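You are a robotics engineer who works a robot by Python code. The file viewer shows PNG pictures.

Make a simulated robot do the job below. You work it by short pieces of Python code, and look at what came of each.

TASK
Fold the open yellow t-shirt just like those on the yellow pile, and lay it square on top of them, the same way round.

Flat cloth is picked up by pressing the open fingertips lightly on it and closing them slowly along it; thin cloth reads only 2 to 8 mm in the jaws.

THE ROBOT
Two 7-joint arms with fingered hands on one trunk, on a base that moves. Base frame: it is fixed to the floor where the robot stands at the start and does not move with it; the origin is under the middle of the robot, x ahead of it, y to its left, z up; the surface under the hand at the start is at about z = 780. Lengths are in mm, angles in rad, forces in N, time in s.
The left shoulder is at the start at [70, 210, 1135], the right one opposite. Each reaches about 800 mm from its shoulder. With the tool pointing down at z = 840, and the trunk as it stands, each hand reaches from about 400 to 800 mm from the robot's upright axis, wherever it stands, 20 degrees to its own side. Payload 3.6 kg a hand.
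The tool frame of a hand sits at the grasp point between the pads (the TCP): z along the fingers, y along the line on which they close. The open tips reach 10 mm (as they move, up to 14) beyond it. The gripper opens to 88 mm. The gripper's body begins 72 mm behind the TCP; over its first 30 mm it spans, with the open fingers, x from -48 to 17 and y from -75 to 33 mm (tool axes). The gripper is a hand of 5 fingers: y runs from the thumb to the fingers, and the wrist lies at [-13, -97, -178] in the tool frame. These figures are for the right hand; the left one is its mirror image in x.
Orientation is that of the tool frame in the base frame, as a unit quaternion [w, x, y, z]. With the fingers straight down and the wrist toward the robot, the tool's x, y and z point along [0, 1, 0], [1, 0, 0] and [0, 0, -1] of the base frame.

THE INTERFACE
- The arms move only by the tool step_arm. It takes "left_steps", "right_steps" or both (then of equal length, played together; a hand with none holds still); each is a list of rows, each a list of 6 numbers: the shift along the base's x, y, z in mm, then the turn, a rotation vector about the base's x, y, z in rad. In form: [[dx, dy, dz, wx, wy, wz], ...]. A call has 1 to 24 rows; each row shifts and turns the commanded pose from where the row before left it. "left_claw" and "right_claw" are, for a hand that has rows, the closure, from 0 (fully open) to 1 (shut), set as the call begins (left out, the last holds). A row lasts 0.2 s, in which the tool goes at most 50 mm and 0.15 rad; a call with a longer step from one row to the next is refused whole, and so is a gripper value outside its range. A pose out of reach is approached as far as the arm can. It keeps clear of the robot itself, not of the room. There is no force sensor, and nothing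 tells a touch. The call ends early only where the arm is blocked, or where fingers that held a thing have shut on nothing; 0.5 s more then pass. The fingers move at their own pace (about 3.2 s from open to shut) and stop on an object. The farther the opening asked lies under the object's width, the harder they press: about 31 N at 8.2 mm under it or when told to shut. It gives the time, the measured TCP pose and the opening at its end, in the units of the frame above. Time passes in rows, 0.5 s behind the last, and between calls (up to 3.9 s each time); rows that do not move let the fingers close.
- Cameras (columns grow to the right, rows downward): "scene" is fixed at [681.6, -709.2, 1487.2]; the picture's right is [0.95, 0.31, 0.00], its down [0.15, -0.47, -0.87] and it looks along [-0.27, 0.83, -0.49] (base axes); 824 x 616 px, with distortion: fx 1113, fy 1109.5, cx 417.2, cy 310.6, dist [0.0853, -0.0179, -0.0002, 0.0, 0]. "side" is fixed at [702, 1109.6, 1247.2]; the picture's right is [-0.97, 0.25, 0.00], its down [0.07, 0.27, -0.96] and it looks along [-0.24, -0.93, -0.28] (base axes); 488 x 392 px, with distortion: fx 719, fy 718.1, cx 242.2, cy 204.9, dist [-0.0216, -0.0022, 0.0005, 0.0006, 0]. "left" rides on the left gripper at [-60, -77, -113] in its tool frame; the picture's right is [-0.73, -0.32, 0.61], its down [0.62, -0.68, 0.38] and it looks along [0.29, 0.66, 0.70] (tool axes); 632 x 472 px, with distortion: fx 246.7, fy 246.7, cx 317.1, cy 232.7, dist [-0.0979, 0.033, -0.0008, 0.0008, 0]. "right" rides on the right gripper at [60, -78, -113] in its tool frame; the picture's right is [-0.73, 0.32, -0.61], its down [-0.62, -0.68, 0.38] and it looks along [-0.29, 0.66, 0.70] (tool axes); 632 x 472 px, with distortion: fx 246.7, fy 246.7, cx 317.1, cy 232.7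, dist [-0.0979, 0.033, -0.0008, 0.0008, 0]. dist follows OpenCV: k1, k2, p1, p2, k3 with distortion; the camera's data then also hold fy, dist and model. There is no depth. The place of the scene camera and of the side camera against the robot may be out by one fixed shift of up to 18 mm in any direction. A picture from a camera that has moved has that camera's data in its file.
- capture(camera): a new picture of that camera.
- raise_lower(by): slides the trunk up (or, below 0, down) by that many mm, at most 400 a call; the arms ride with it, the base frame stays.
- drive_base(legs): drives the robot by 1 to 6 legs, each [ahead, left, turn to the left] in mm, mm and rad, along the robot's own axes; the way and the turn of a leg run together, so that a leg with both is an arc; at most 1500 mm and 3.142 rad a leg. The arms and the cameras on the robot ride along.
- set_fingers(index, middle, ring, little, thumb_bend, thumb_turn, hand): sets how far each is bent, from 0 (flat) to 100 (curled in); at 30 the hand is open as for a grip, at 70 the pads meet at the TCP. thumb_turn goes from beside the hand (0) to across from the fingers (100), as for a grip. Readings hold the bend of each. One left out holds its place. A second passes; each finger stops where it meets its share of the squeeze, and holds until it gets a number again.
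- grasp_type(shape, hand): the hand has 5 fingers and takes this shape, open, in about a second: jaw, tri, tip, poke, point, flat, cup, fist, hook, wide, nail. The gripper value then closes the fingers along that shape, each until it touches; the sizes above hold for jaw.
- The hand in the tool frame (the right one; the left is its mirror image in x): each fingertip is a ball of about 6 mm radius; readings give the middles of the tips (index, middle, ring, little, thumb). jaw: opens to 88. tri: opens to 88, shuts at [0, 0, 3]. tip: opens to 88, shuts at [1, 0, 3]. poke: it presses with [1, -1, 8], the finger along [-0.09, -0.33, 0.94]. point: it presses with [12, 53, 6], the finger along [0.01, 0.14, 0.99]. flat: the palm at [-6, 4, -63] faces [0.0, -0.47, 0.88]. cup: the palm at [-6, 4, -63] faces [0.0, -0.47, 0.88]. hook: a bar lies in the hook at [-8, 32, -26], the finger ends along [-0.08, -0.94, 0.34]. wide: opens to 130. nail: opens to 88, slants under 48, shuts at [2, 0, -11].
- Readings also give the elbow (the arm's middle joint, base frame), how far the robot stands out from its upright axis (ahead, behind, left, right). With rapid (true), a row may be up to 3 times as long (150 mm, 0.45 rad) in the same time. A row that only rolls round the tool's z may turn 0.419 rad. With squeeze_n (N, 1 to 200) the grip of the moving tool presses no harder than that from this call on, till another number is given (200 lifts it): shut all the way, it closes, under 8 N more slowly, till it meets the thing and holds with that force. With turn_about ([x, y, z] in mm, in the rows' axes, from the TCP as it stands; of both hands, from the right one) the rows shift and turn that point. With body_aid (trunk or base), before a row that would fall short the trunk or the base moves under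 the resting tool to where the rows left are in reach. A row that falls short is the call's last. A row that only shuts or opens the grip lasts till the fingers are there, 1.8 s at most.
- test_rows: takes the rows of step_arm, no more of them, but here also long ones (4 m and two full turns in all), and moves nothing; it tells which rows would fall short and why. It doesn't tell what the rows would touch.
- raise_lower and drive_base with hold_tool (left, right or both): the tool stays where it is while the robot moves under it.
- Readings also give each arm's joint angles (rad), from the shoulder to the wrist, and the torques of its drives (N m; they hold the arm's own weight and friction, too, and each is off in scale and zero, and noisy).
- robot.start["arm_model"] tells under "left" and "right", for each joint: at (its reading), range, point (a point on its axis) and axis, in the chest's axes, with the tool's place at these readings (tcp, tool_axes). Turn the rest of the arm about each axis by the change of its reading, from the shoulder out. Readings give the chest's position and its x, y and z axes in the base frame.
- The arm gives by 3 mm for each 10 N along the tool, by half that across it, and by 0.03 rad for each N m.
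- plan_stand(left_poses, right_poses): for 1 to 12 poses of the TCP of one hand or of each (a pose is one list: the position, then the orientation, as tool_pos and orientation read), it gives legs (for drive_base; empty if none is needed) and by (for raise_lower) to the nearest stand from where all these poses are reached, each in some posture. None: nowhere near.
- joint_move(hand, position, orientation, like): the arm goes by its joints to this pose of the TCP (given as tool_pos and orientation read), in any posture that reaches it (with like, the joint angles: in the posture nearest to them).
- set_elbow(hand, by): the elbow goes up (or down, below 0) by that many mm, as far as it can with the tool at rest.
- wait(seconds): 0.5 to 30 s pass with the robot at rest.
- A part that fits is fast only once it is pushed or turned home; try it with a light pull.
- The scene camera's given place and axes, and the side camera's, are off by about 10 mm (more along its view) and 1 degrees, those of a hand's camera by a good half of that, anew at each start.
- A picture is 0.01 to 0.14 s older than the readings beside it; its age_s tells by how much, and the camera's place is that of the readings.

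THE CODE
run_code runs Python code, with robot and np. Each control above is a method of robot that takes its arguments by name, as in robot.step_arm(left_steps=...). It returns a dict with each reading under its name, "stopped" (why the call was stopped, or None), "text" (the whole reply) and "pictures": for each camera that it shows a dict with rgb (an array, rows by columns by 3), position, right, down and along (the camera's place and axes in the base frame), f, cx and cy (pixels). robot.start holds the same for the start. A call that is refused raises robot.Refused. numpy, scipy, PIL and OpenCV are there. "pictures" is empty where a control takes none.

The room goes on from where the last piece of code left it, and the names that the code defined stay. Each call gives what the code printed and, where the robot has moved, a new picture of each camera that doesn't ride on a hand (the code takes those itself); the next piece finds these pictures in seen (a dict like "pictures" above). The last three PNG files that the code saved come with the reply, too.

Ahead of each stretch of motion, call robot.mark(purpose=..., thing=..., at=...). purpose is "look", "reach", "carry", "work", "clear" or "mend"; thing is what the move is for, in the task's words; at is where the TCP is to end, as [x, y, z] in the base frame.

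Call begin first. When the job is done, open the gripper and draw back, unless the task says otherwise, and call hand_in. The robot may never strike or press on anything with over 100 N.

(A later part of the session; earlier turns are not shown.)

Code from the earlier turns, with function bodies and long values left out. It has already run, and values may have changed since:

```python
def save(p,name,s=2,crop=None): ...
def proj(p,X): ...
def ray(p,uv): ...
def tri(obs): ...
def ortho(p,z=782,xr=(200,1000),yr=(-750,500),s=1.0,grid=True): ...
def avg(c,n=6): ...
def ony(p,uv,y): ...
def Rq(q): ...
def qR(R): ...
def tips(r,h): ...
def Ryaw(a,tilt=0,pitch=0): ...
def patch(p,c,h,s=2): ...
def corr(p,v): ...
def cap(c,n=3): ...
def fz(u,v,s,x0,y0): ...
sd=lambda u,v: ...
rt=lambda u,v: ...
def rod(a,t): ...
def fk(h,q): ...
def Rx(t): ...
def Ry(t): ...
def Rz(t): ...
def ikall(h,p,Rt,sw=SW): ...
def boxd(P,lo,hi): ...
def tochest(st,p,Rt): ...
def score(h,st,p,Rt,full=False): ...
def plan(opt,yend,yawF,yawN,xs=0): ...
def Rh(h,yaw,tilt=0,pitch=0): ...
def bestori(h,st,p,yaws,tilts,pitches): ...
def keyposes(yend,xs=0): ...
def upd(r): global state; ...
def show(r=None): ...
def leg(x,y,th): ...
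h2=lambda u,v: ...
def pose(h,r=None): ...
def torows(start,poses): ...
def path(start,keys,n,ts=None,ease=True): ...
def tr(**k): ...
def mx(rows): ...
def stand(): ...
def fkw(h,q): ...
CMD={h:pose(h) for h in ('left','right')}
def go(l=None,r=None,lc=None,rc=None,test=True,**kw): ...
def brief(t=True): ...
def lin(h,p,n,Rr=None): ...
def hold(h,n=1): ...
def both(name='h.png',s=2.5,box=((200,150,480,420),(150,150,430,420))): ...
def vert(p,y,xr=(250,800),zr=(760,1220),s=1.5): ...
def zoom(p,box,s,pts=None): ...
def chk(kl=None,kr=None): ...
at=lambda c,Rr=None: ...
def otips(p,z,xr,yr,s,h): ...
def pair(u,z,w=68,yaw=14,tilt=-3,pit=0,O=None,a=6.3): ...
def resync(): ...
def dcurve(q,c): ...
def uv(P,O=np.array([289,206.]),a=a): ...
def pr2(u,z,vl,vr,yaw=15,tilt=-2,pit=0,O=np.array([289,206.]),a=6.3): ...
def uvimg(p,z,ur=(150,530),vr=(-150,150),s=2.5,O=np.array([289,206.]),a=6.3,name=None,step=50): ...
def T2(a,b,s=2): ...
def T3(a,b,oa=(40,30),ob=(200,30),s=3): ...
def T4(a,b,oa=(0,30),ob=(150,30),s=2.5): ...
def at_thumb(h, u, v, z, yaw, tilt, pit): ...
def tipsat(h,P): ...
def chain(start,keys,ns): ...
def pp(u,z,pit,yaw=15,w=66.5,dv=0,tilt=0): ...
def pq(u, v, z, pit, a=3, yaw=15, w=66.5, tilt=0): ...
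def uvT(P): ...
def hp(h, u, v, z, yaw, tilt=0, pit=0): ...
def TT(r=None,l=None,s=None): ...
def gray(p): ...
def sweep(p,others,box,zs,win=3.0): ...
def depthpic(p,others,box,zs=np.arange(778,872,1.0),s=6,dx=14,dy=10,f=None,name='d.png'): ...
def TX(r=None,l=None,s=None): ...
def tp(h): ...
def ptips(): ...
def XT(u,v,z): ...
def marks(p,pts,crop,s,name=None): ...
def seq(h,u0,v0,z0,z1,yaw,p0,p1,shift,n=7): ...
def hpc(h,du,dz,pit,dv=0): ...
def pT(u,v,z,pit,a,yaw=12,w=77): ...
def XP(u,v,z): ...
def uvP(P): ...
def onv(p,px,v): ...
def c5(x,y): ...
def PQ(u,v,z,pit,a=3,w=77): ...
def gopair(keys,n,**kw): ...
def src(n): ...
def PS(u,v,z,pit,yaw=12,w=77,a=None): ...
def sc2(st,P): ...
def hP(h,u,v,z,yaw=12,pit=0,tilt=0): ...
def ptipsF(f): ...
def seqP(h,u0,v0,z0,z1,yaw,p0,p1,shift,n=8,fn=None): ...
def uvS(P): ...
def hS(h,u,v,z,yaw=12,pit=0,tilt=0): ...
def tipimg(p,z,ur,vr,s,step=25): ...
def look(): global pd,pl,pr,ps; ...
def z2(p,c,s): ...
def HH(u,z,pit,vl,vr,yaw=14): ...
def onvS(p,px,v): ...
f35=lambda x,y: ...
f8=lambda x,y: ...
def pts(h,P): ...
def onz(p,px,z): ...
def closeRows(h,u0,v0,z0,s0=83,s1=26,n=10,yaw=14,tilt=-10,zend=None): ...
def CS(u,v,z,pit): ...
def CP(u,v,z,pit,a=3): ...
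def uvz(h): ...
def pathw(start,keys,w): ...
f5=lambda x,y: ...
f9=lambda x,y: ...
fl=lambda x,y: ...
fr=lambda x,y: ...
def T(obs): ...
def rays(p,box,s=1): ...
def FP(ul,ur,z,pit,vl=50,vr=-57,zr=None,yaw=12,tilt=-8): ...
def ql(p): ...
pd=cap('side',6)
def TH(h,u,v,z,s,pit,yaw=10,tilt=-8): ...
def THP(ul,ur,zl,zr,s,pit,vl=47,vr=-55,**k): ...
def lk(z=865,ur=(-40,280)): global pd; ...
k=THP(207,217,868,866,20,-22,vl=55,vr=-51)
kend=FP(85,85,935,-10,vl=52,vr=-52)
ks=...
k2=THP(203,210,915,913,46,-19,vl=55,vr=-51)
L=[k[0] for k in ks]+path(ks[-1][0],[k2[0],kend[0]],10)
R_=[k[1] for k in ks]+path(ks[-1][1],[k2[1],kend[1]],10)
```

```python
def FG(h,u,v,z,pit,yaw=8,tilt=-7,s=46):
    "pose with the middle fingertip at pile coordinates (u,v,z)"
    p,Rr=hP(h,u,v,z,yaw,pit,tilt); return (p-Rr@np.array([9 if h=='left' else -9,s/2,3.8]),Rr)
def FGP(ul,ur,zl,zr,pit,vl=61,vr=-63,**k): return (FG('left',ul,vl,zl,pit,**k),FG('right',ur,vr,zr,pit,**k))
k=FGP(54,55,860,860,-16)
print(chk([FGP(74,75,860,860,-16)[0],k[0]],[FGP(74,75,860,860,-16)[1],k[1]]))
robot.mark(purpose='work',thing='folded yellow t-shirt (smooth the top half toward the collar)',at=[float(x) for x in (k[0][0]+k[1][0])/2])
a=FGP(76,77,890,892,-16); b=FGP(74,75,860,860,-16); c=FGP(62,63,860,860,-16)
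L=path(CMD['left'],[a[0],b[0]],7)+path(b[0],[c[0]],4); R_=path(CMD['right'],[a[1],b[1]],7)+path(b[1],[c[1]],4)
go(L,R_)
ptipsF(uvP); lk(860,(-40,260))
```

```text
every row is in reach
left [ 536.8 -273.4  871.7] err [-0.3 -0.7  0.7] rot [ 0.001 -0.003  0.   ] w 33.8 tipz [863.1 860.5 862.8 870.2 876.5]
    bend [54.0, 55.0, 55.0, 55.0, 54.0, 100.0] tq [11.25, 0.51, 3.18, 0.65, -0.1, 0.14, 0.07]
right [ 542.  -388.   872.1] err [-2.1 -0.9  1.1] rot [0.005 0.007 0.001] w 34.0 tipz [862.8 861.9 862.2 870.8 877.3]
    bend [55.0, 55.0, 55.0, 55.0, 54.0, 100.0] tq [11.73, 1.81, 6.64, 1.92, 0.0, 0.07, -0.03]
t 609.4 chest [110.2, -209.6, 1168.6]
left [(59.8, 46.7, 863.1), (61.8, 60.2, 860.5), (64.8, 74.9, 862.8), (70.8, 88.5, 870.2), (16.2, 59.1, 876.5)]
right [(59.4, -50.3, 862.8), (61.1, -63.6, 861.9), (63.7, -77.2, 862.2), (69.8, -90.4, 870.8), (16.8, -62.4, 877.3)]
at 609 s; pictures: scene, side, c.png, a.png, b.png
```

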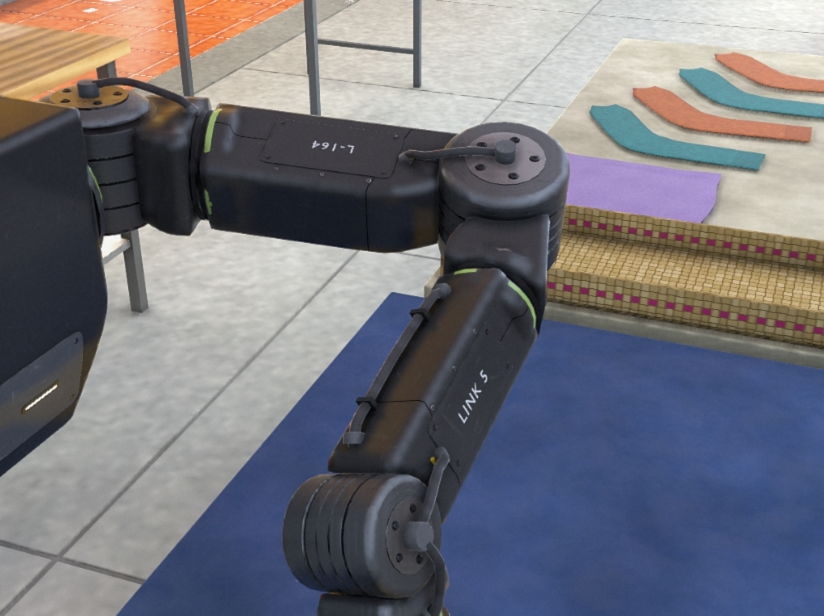

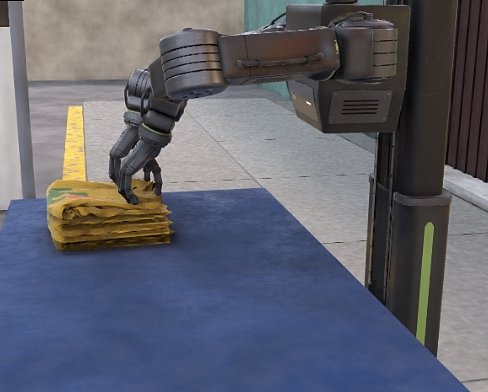

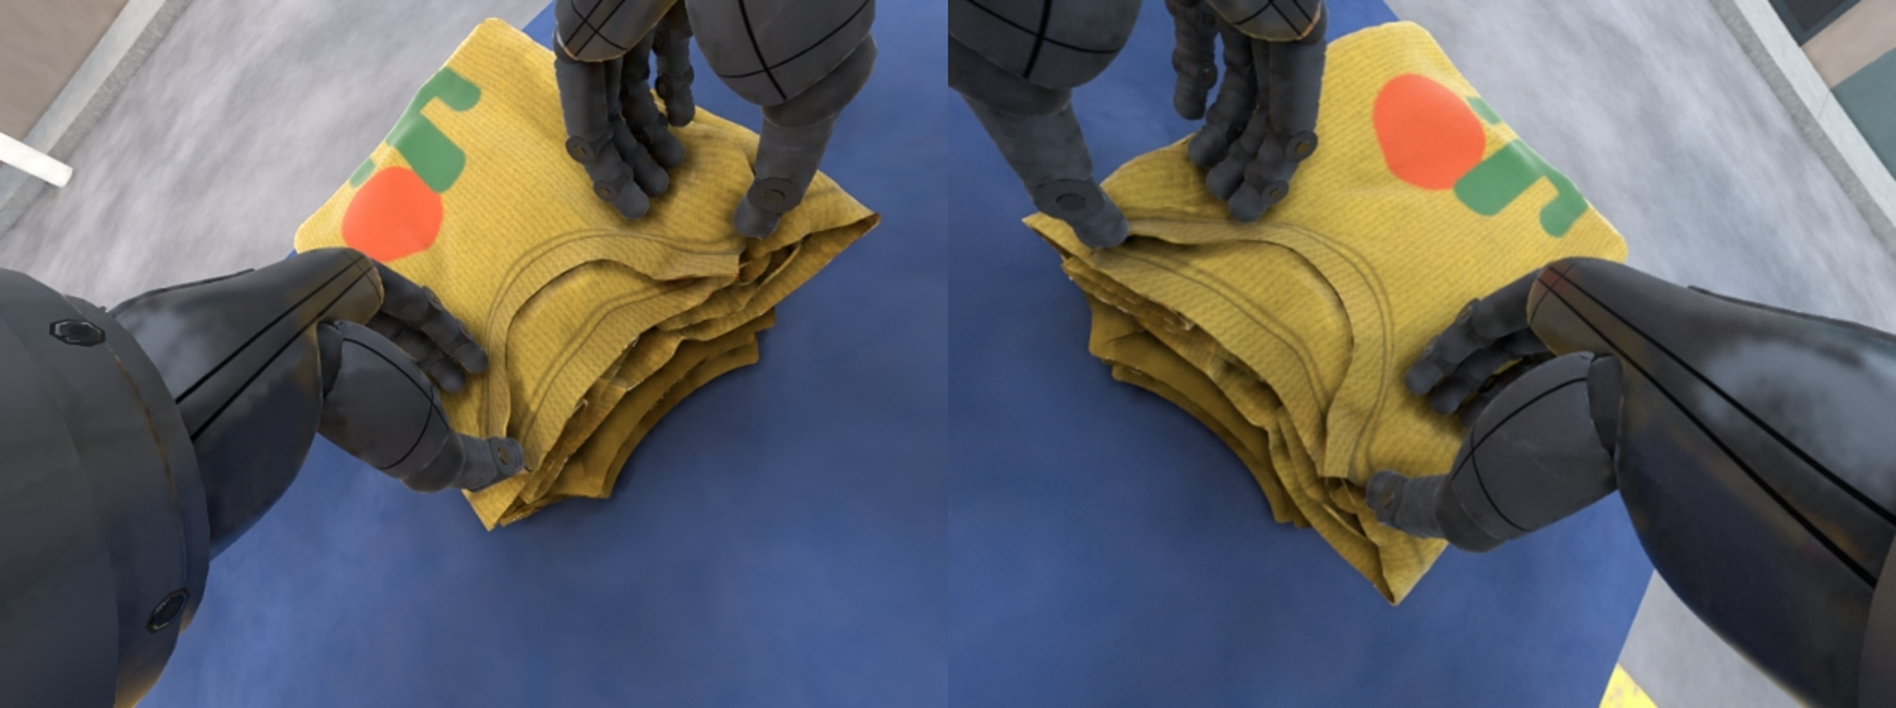

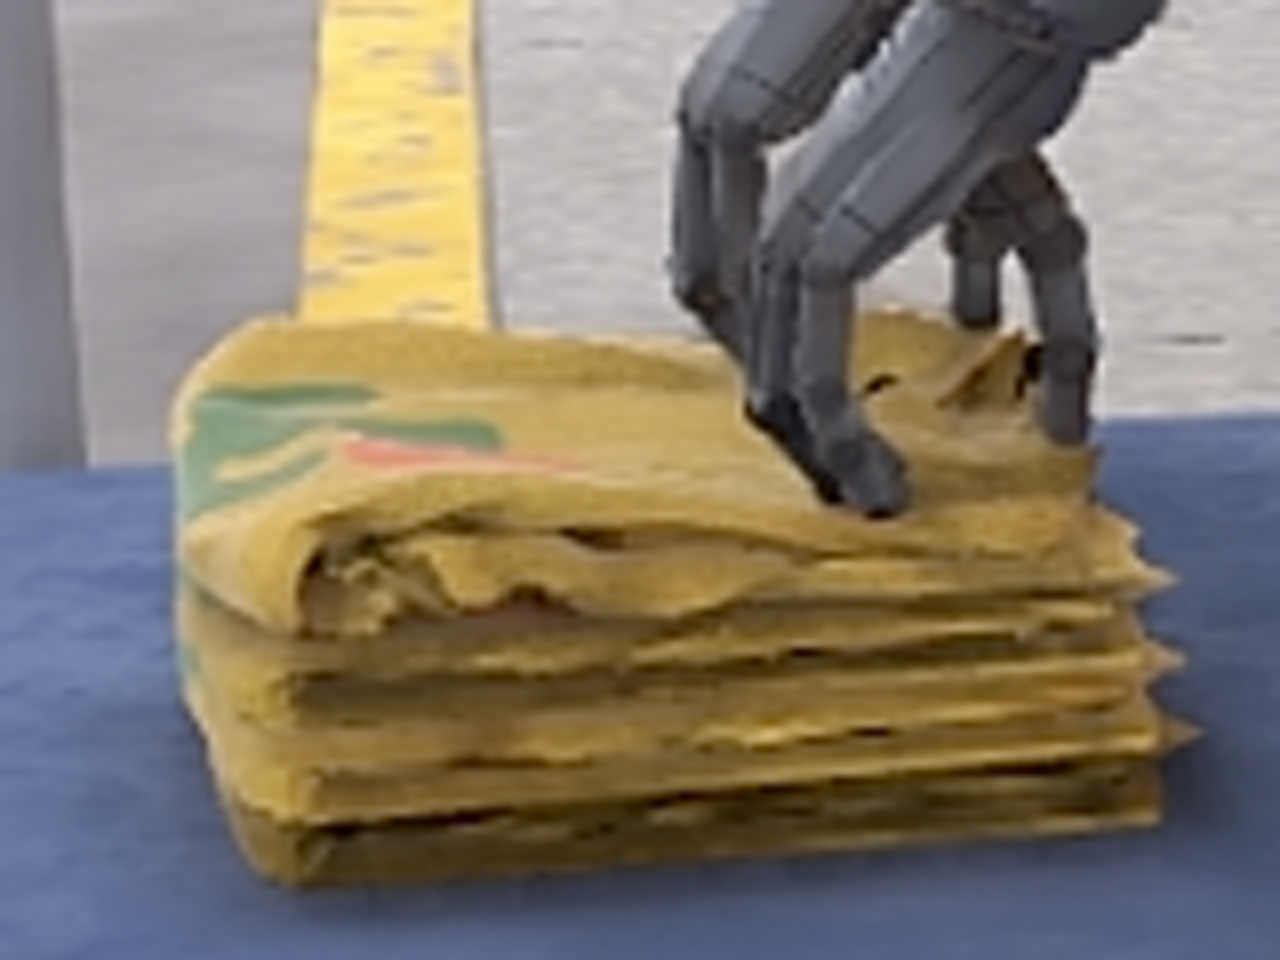

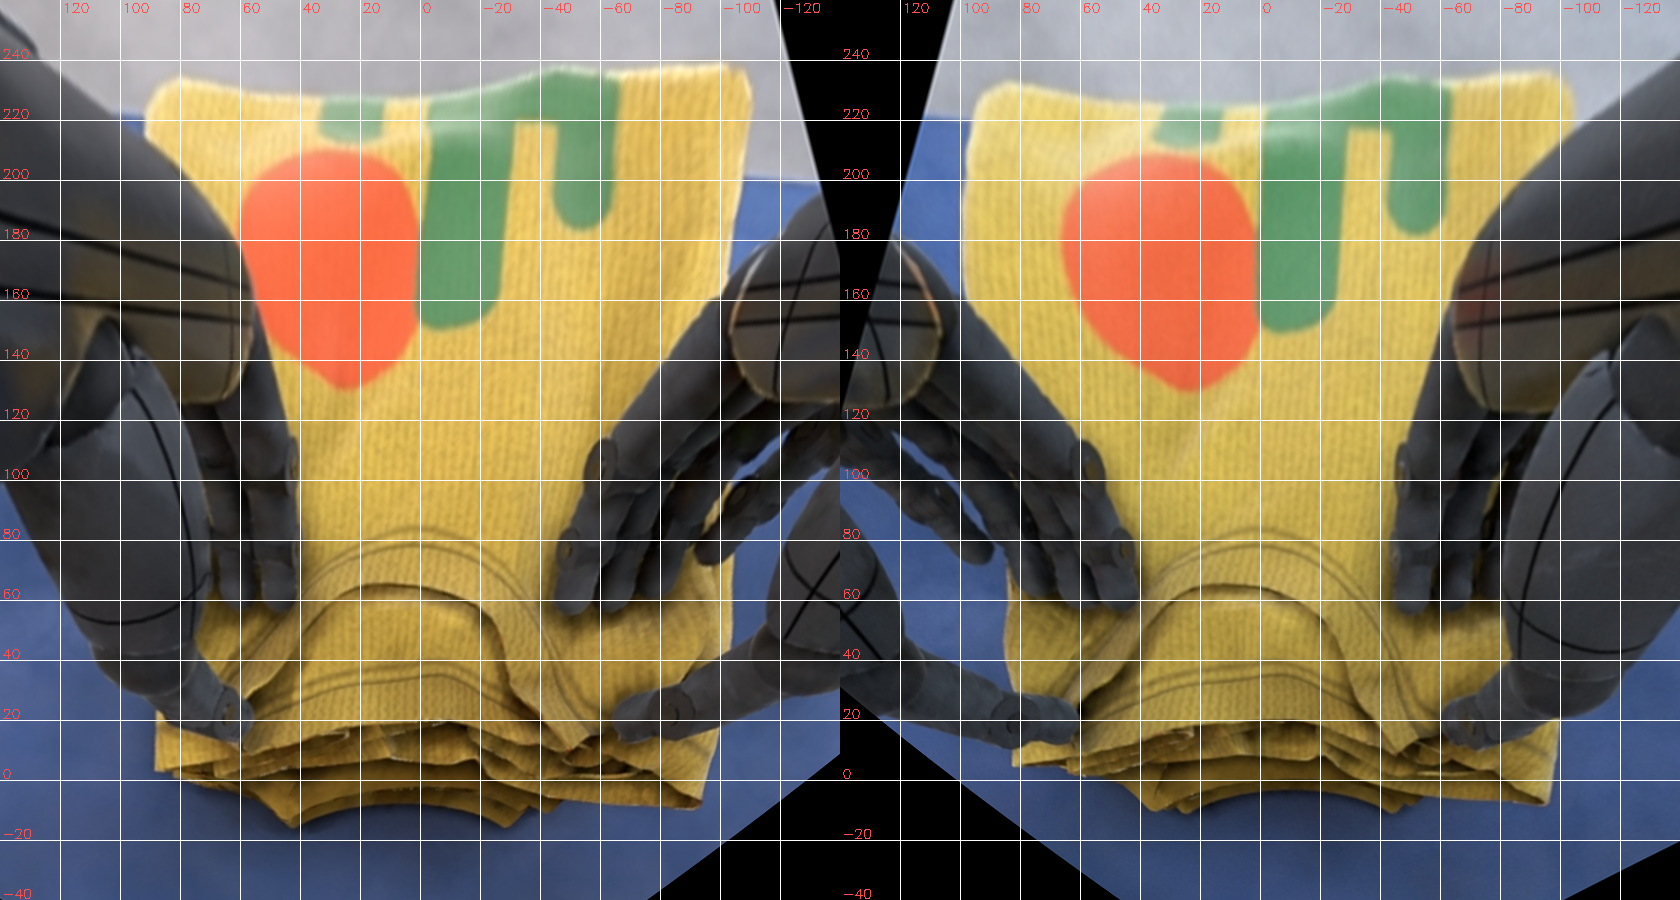

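```python
d=FGP(54.5,55,860,860,-16); e=FGP(55,55.5,875,875,-16); f_=FGP(110,110,935,935,-16,vl=56,vr=-58)
L=path(CMD['left'],[d[0]],3)+[d[0]]+path(d[0],[e[0],f_[0]],7); R_=path(CMD['right'],[d[1]],3)+[d[1]]+path(d[1],[e[1],f_[1]],7)
go(L,R_)
ptipsF(uvP); lk(864,(-40,260))
pl=cap('left',6); pr=cap('right',6)
```

```text
left [ 584.8 -275.9  946.9] err [-0.5 -0.7  0.9] rot [ 0.002 -0.002 -0.002] w 33.8 tipz [938.2 935.7 938.  945.4 951.7]
    bend [54.0, 55.0, 55.0, 55.0, 54.0, 100.0] tq [12.13, 0.72, 3.58, -0.16, -0.28, 0.19, 0.1]
right [ 588.7 -380.3  947.3] err [-2.  -0.7  1.3] rot [0.003 0.008 0.001] w 34.0 tipz [938.  937.1 937.4 946.  952.6]
    bend [55.0, 55.0, 55.0, 55.0, 54.0, 100.0] tq [12.88, -0.07, 6.19, 0.39, -0.14, 0.35, -0.01]
t 612.1 chest [110.5, -209.6, 1169.0]
left [(107.6, 41.7, 938.2), (109.6, 55.1, 935.7), (112.6, 69.8, 938.0), (118.6, 83.4, 945.4), (64.0, 54.1, 951.7)]
right [(106.4, -45.1, 938.0), (108.1, -58.4, 937.1), (110.8, -72.0, 937.4), (116.8, -85.2, 946.0), (63.8, -57.2, 952.6)]
at 612 s; pictures: scene, side, c.png, a.png, b.png
```

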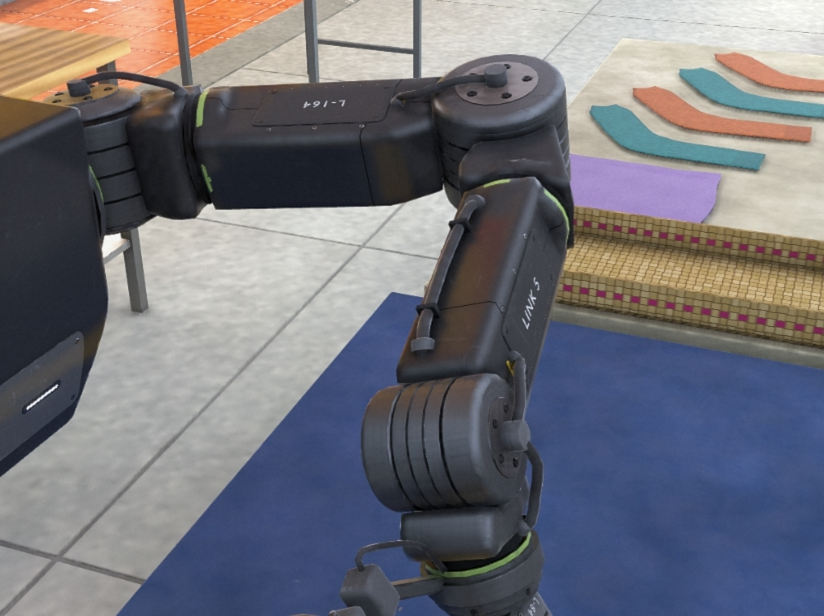

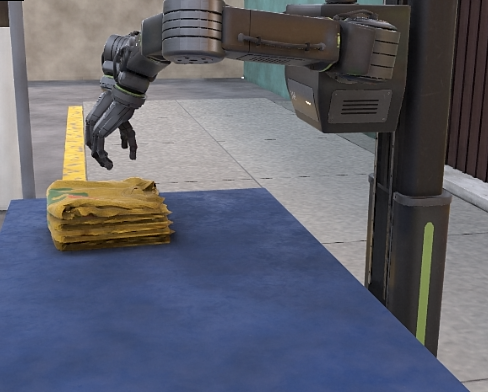

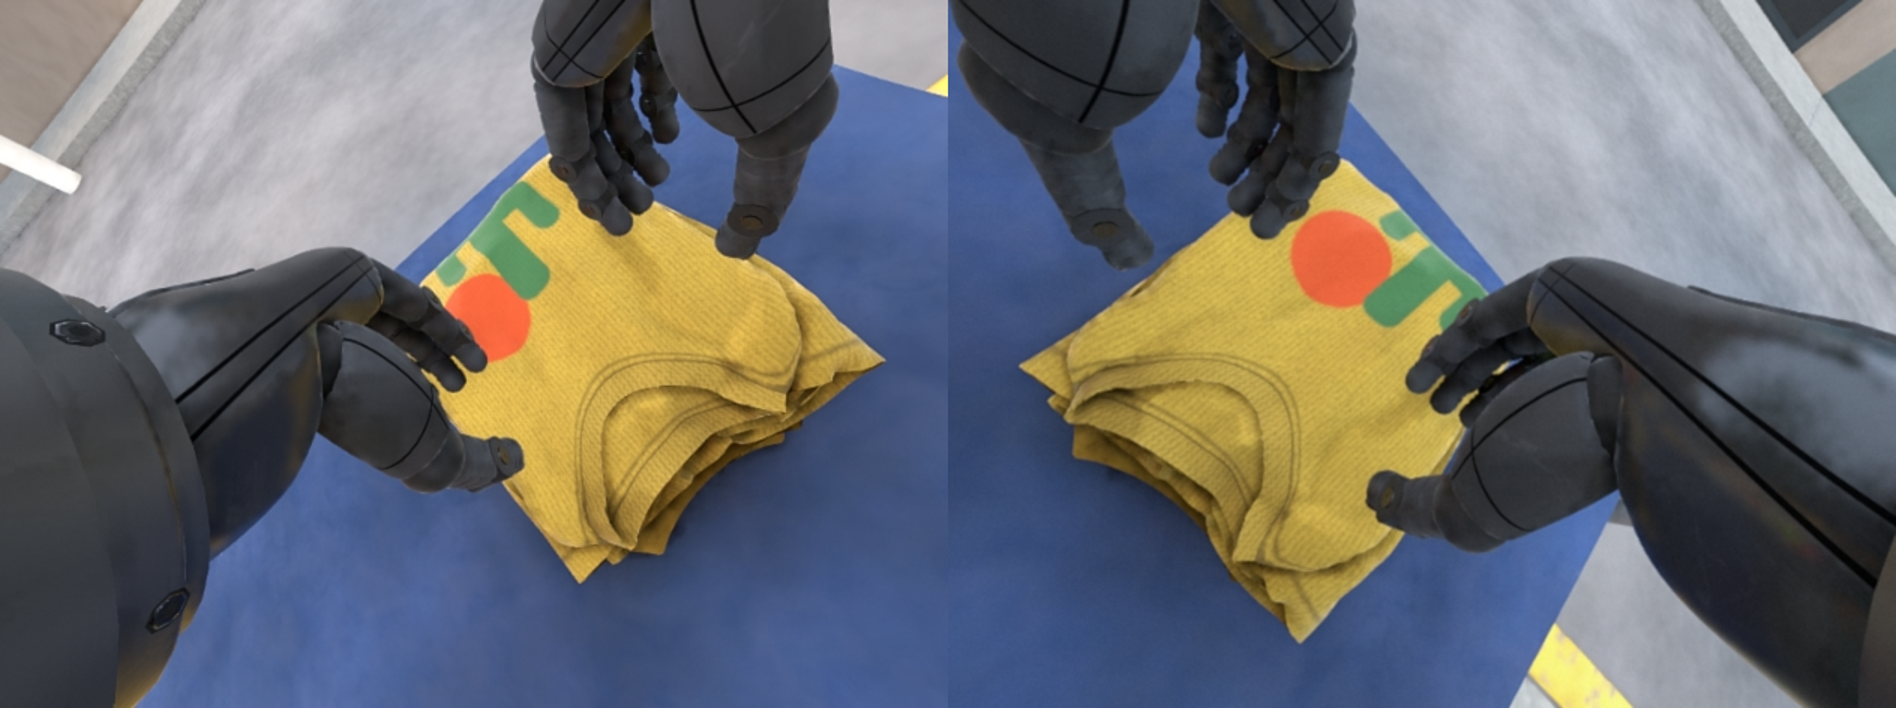

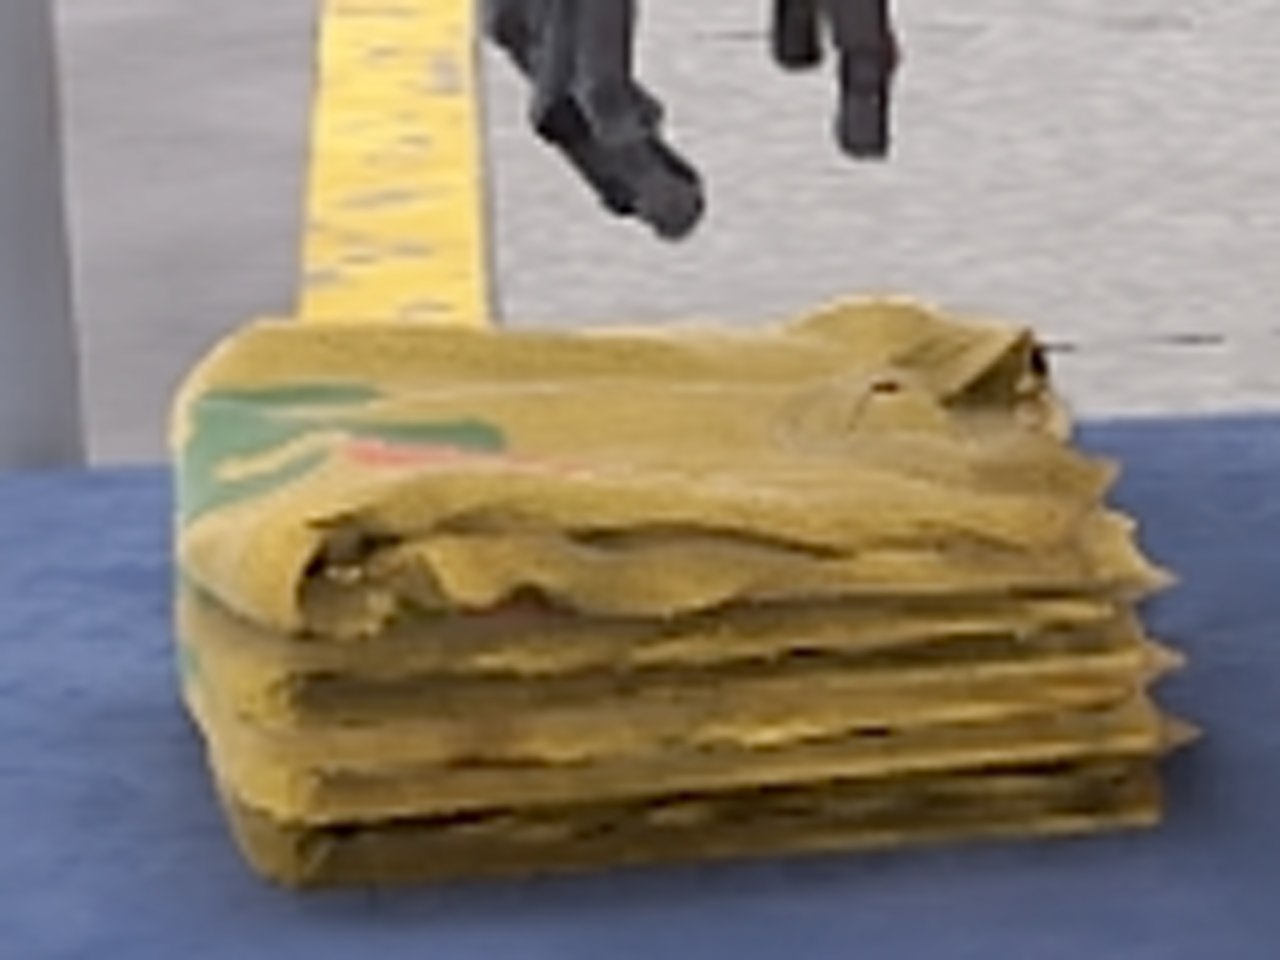

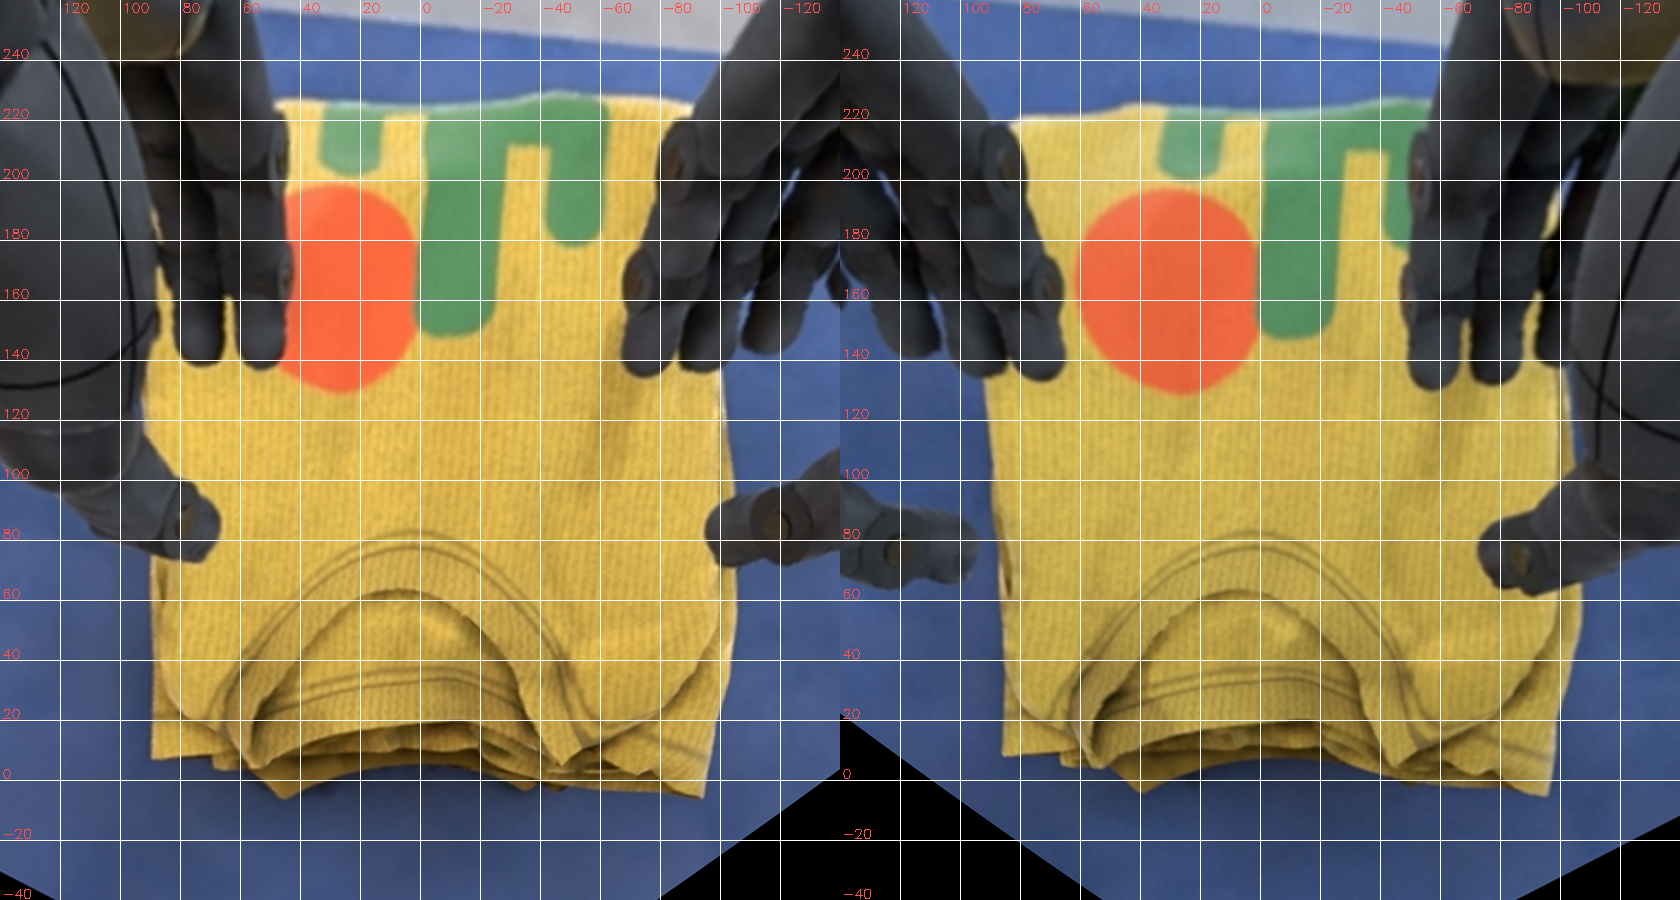

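```python
Z,Q,P=depthpic(pl,[pr],(270,95,600,400),zs=np.arange(825,905,1.0),s=5,dx=15,dy=10,f=uvP,name='a.png')
Z2,Q2,P2=depthpic(pr,[pl],(40,95,370,435),zs=np.arange(825,905,1.0),s=4,dx=19,dy=13,f=uvP,name='b.png')
g8=lambda x,y:(25+(x+0.5)/8-0.5,140+(y+0.5)/8-0.5)
for nm,px,vs in [('mid fold',(174,440),(0,-50,-80)),('fold L',(184,550),(30,50,70)),('left corner',(270,600),(80,90,100)),('left top edge',(470,510),(85,95)),('left ridge',(450,474),(50,70)),('right edge',(400,322),(-80,-95)),('R puff',(880,298),(-70,-90)),('hem L',(1140,565),(90,100)),('collar L',(1118,465),(55,))]:
    print(nm,[ (v,onv(pd,g8(*px),v)) for v in vs])
```

```text
mid fold [(0, array([231.5,  -0. , 869.4])), (-50, array([229.8, -50. , 856.1])), (-80, array([228.8, -80. , 848.1]))]
fold L [(30, array([232.1,  30. , 849.3])), (50, array([232.8,  50. , 855. ])), (70, array([233.4,  70. , 860.8]))]
left corner [(80, array([214.8,  80. , 849.5])), (90, array([215.3,  90. , 852.5])), (100, array([215.8, 100. , 855.5]))]
left top edge [(85, array([167.2,  85. , 869.3])), (95, array([168.1,  95. , 872.1]))]
left ridge [(50, array([168.6,  50. , 868.9])), (70, array([170.2,  70. , 874.4]))]
right edge [(-80, array([168.8, -80. , 875.7])), (-95, array([167.7, -95. , 871.9]))]
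R puff [(-70, array([ 42.7, -70. , 875.4])), (-90, array([ 39.5, -90. , 870.4]))]
hem L [(90, array([  6.1,  90. , 842.8])), (100, array([  8.1, 100. , 845.9]))]
collar L [(55, array([  3.9,  55. , 859. ]))]
at 612 s; pictures: a.png, b.png
```

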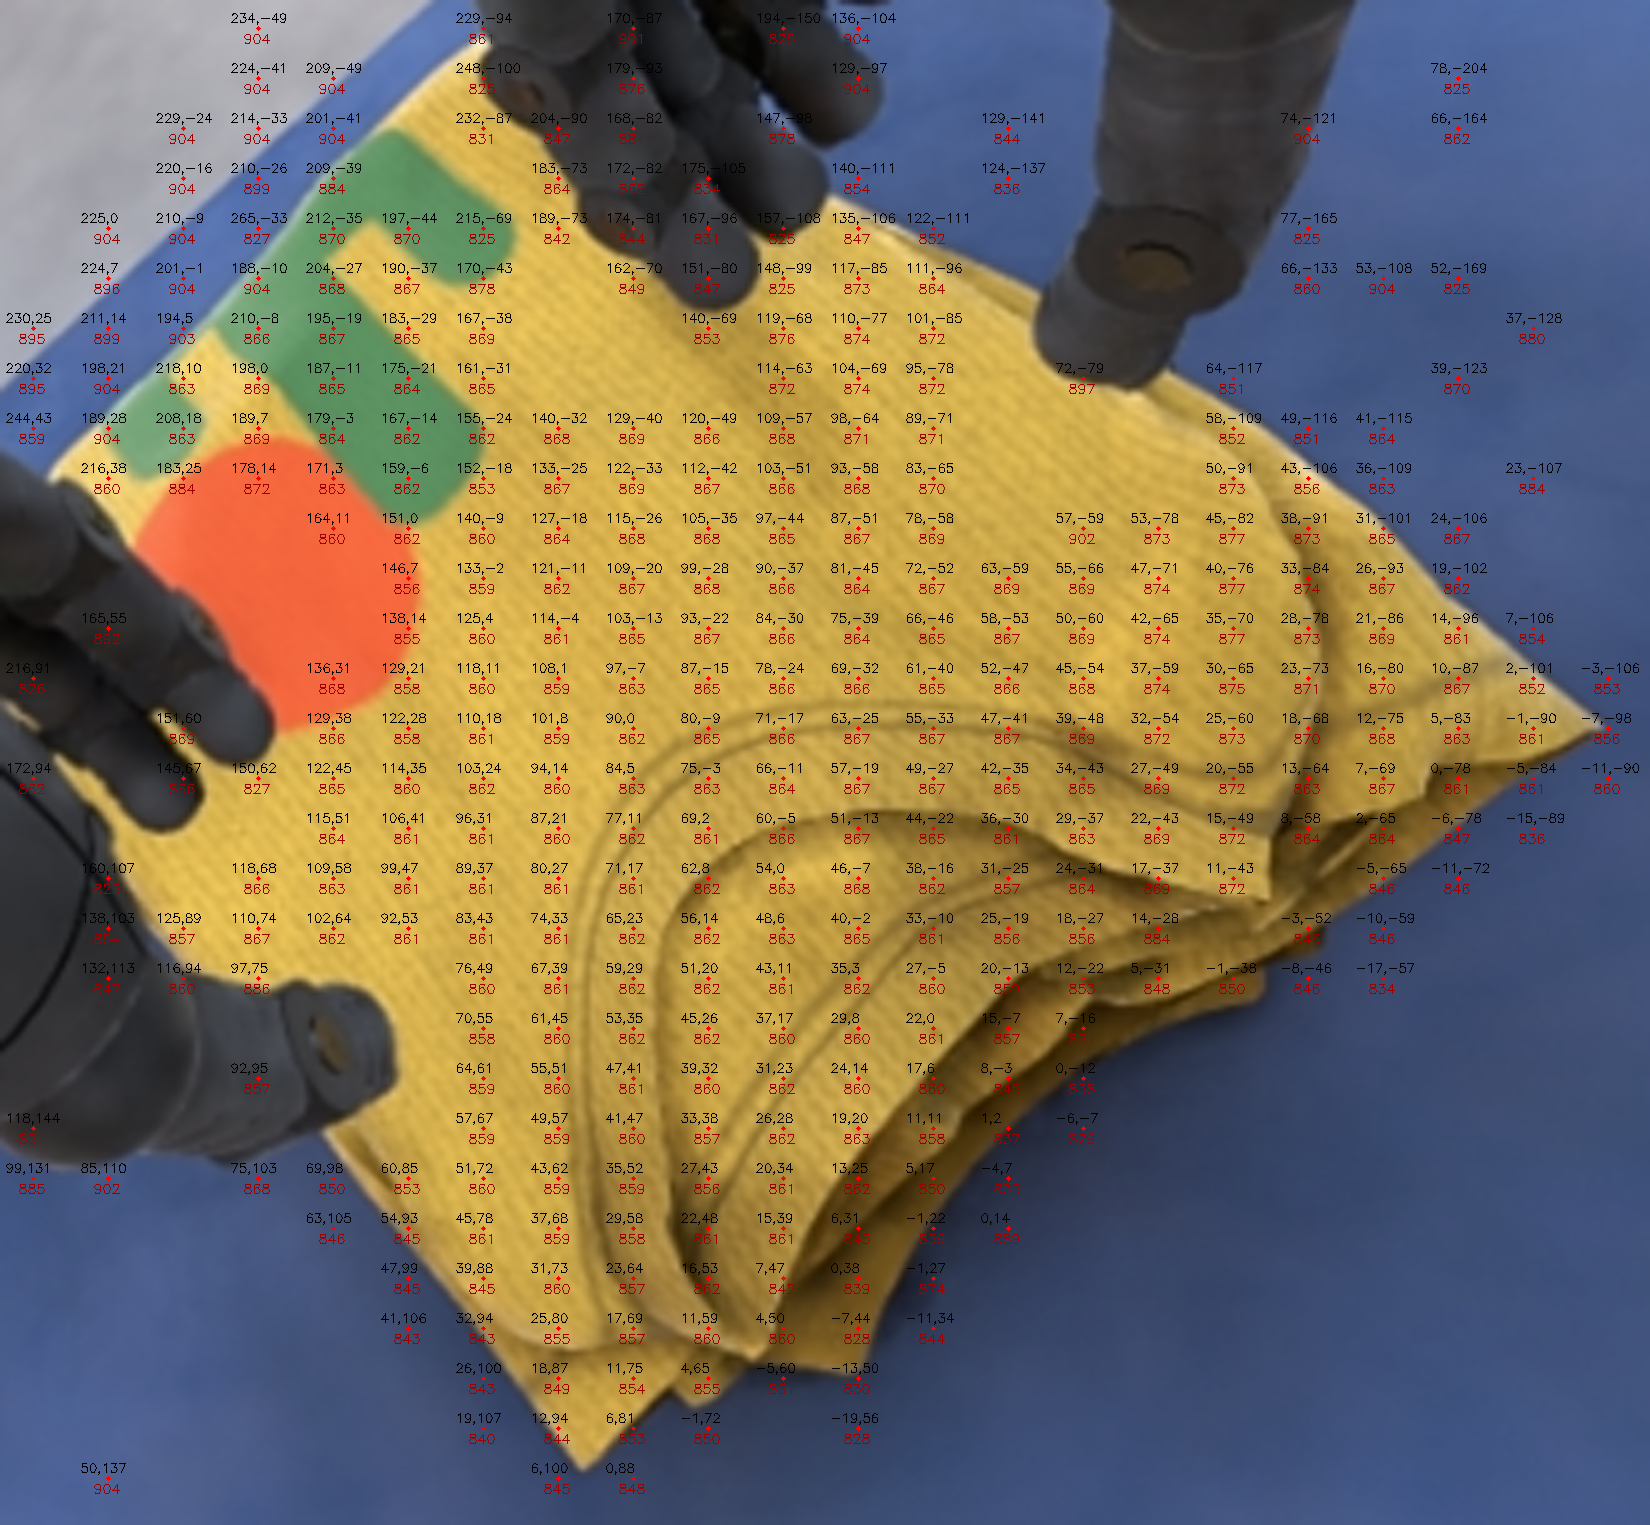

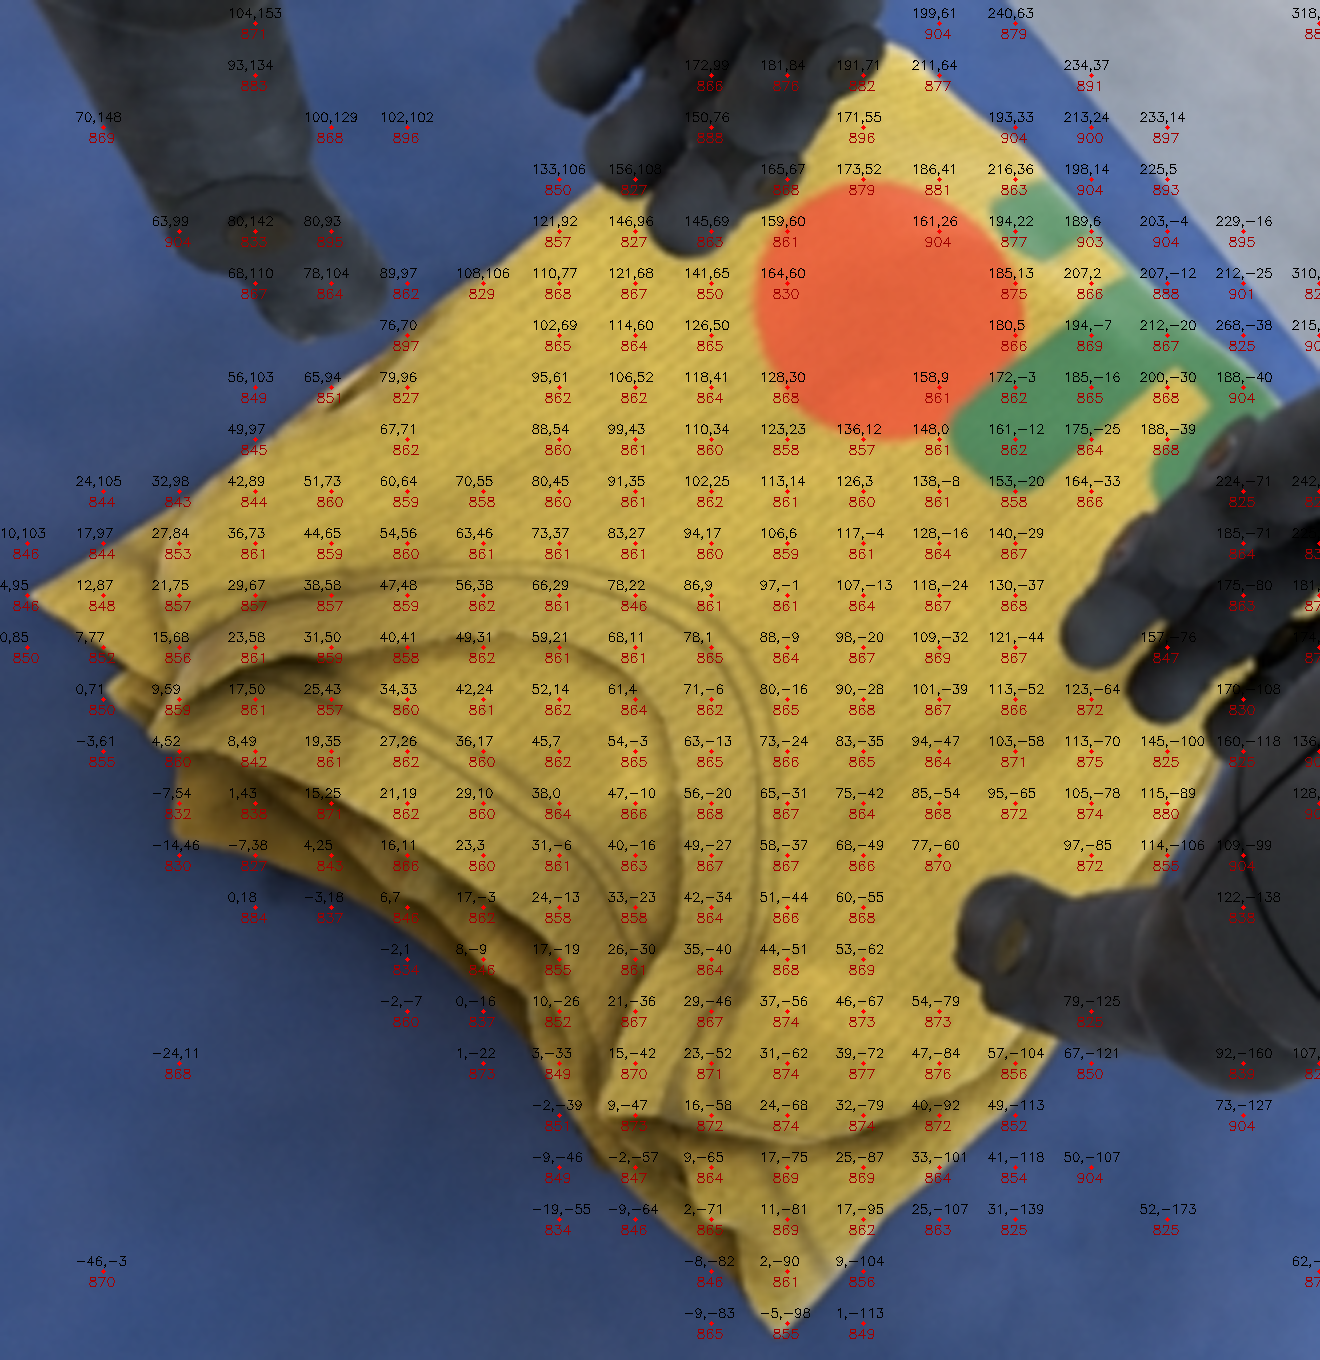

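```python
k=FP(40,40,1030,-4,vl=135,vr=-115,yaw=10,tilt=-6)
L=path(CMD['left'],[k[0]],10); R_=path(CMD['right'],[k[1]],10)
t=chk(L,R_); print(t)
if 'short' not in t:
    robot.mark(purpose='clear',thing='folded yellow t-shirt on the pile',at=[float(x) for x in (k[0][0]+k[1][0])/2])
    go(L,R_,lc=0,rc=0)
    lk(860,(-60,280))
```

```text
every row is in reach
left [ 532.2 -195.1 1030.7] err [-0.7 -1.   0.7] rot [-0.     0.002 -0.002] w 83.0 tipz [1025.8 1023.6 1023.1 1039.3 1033.6]
    bend [30.0, 30.0, 30.0, 31.0, 34.0, 98.0] tq [9.71, 0.19, 2.92, -1.21, -0.26, -0.07, 0.08]
right [ 544.5 -444.3 1031.5] err [-1.5 -0.6  1.5] rot [0.001 0.002 0.002] w 83.2 tipz [1026.2 1023.5 1025.5 1039.7 1033.5]
    bend [30.0, 30.0, 30.0, 30.0, 34.0, 98.0] tq [9.85, -0.01, 6.21, -0.05, -0.22, 0.41, -0.03]
t 614.6 chest [109.4, -209.5, 1169.5]
at 615 s; pictures: scene, side, c.png, a.png, b.png
```

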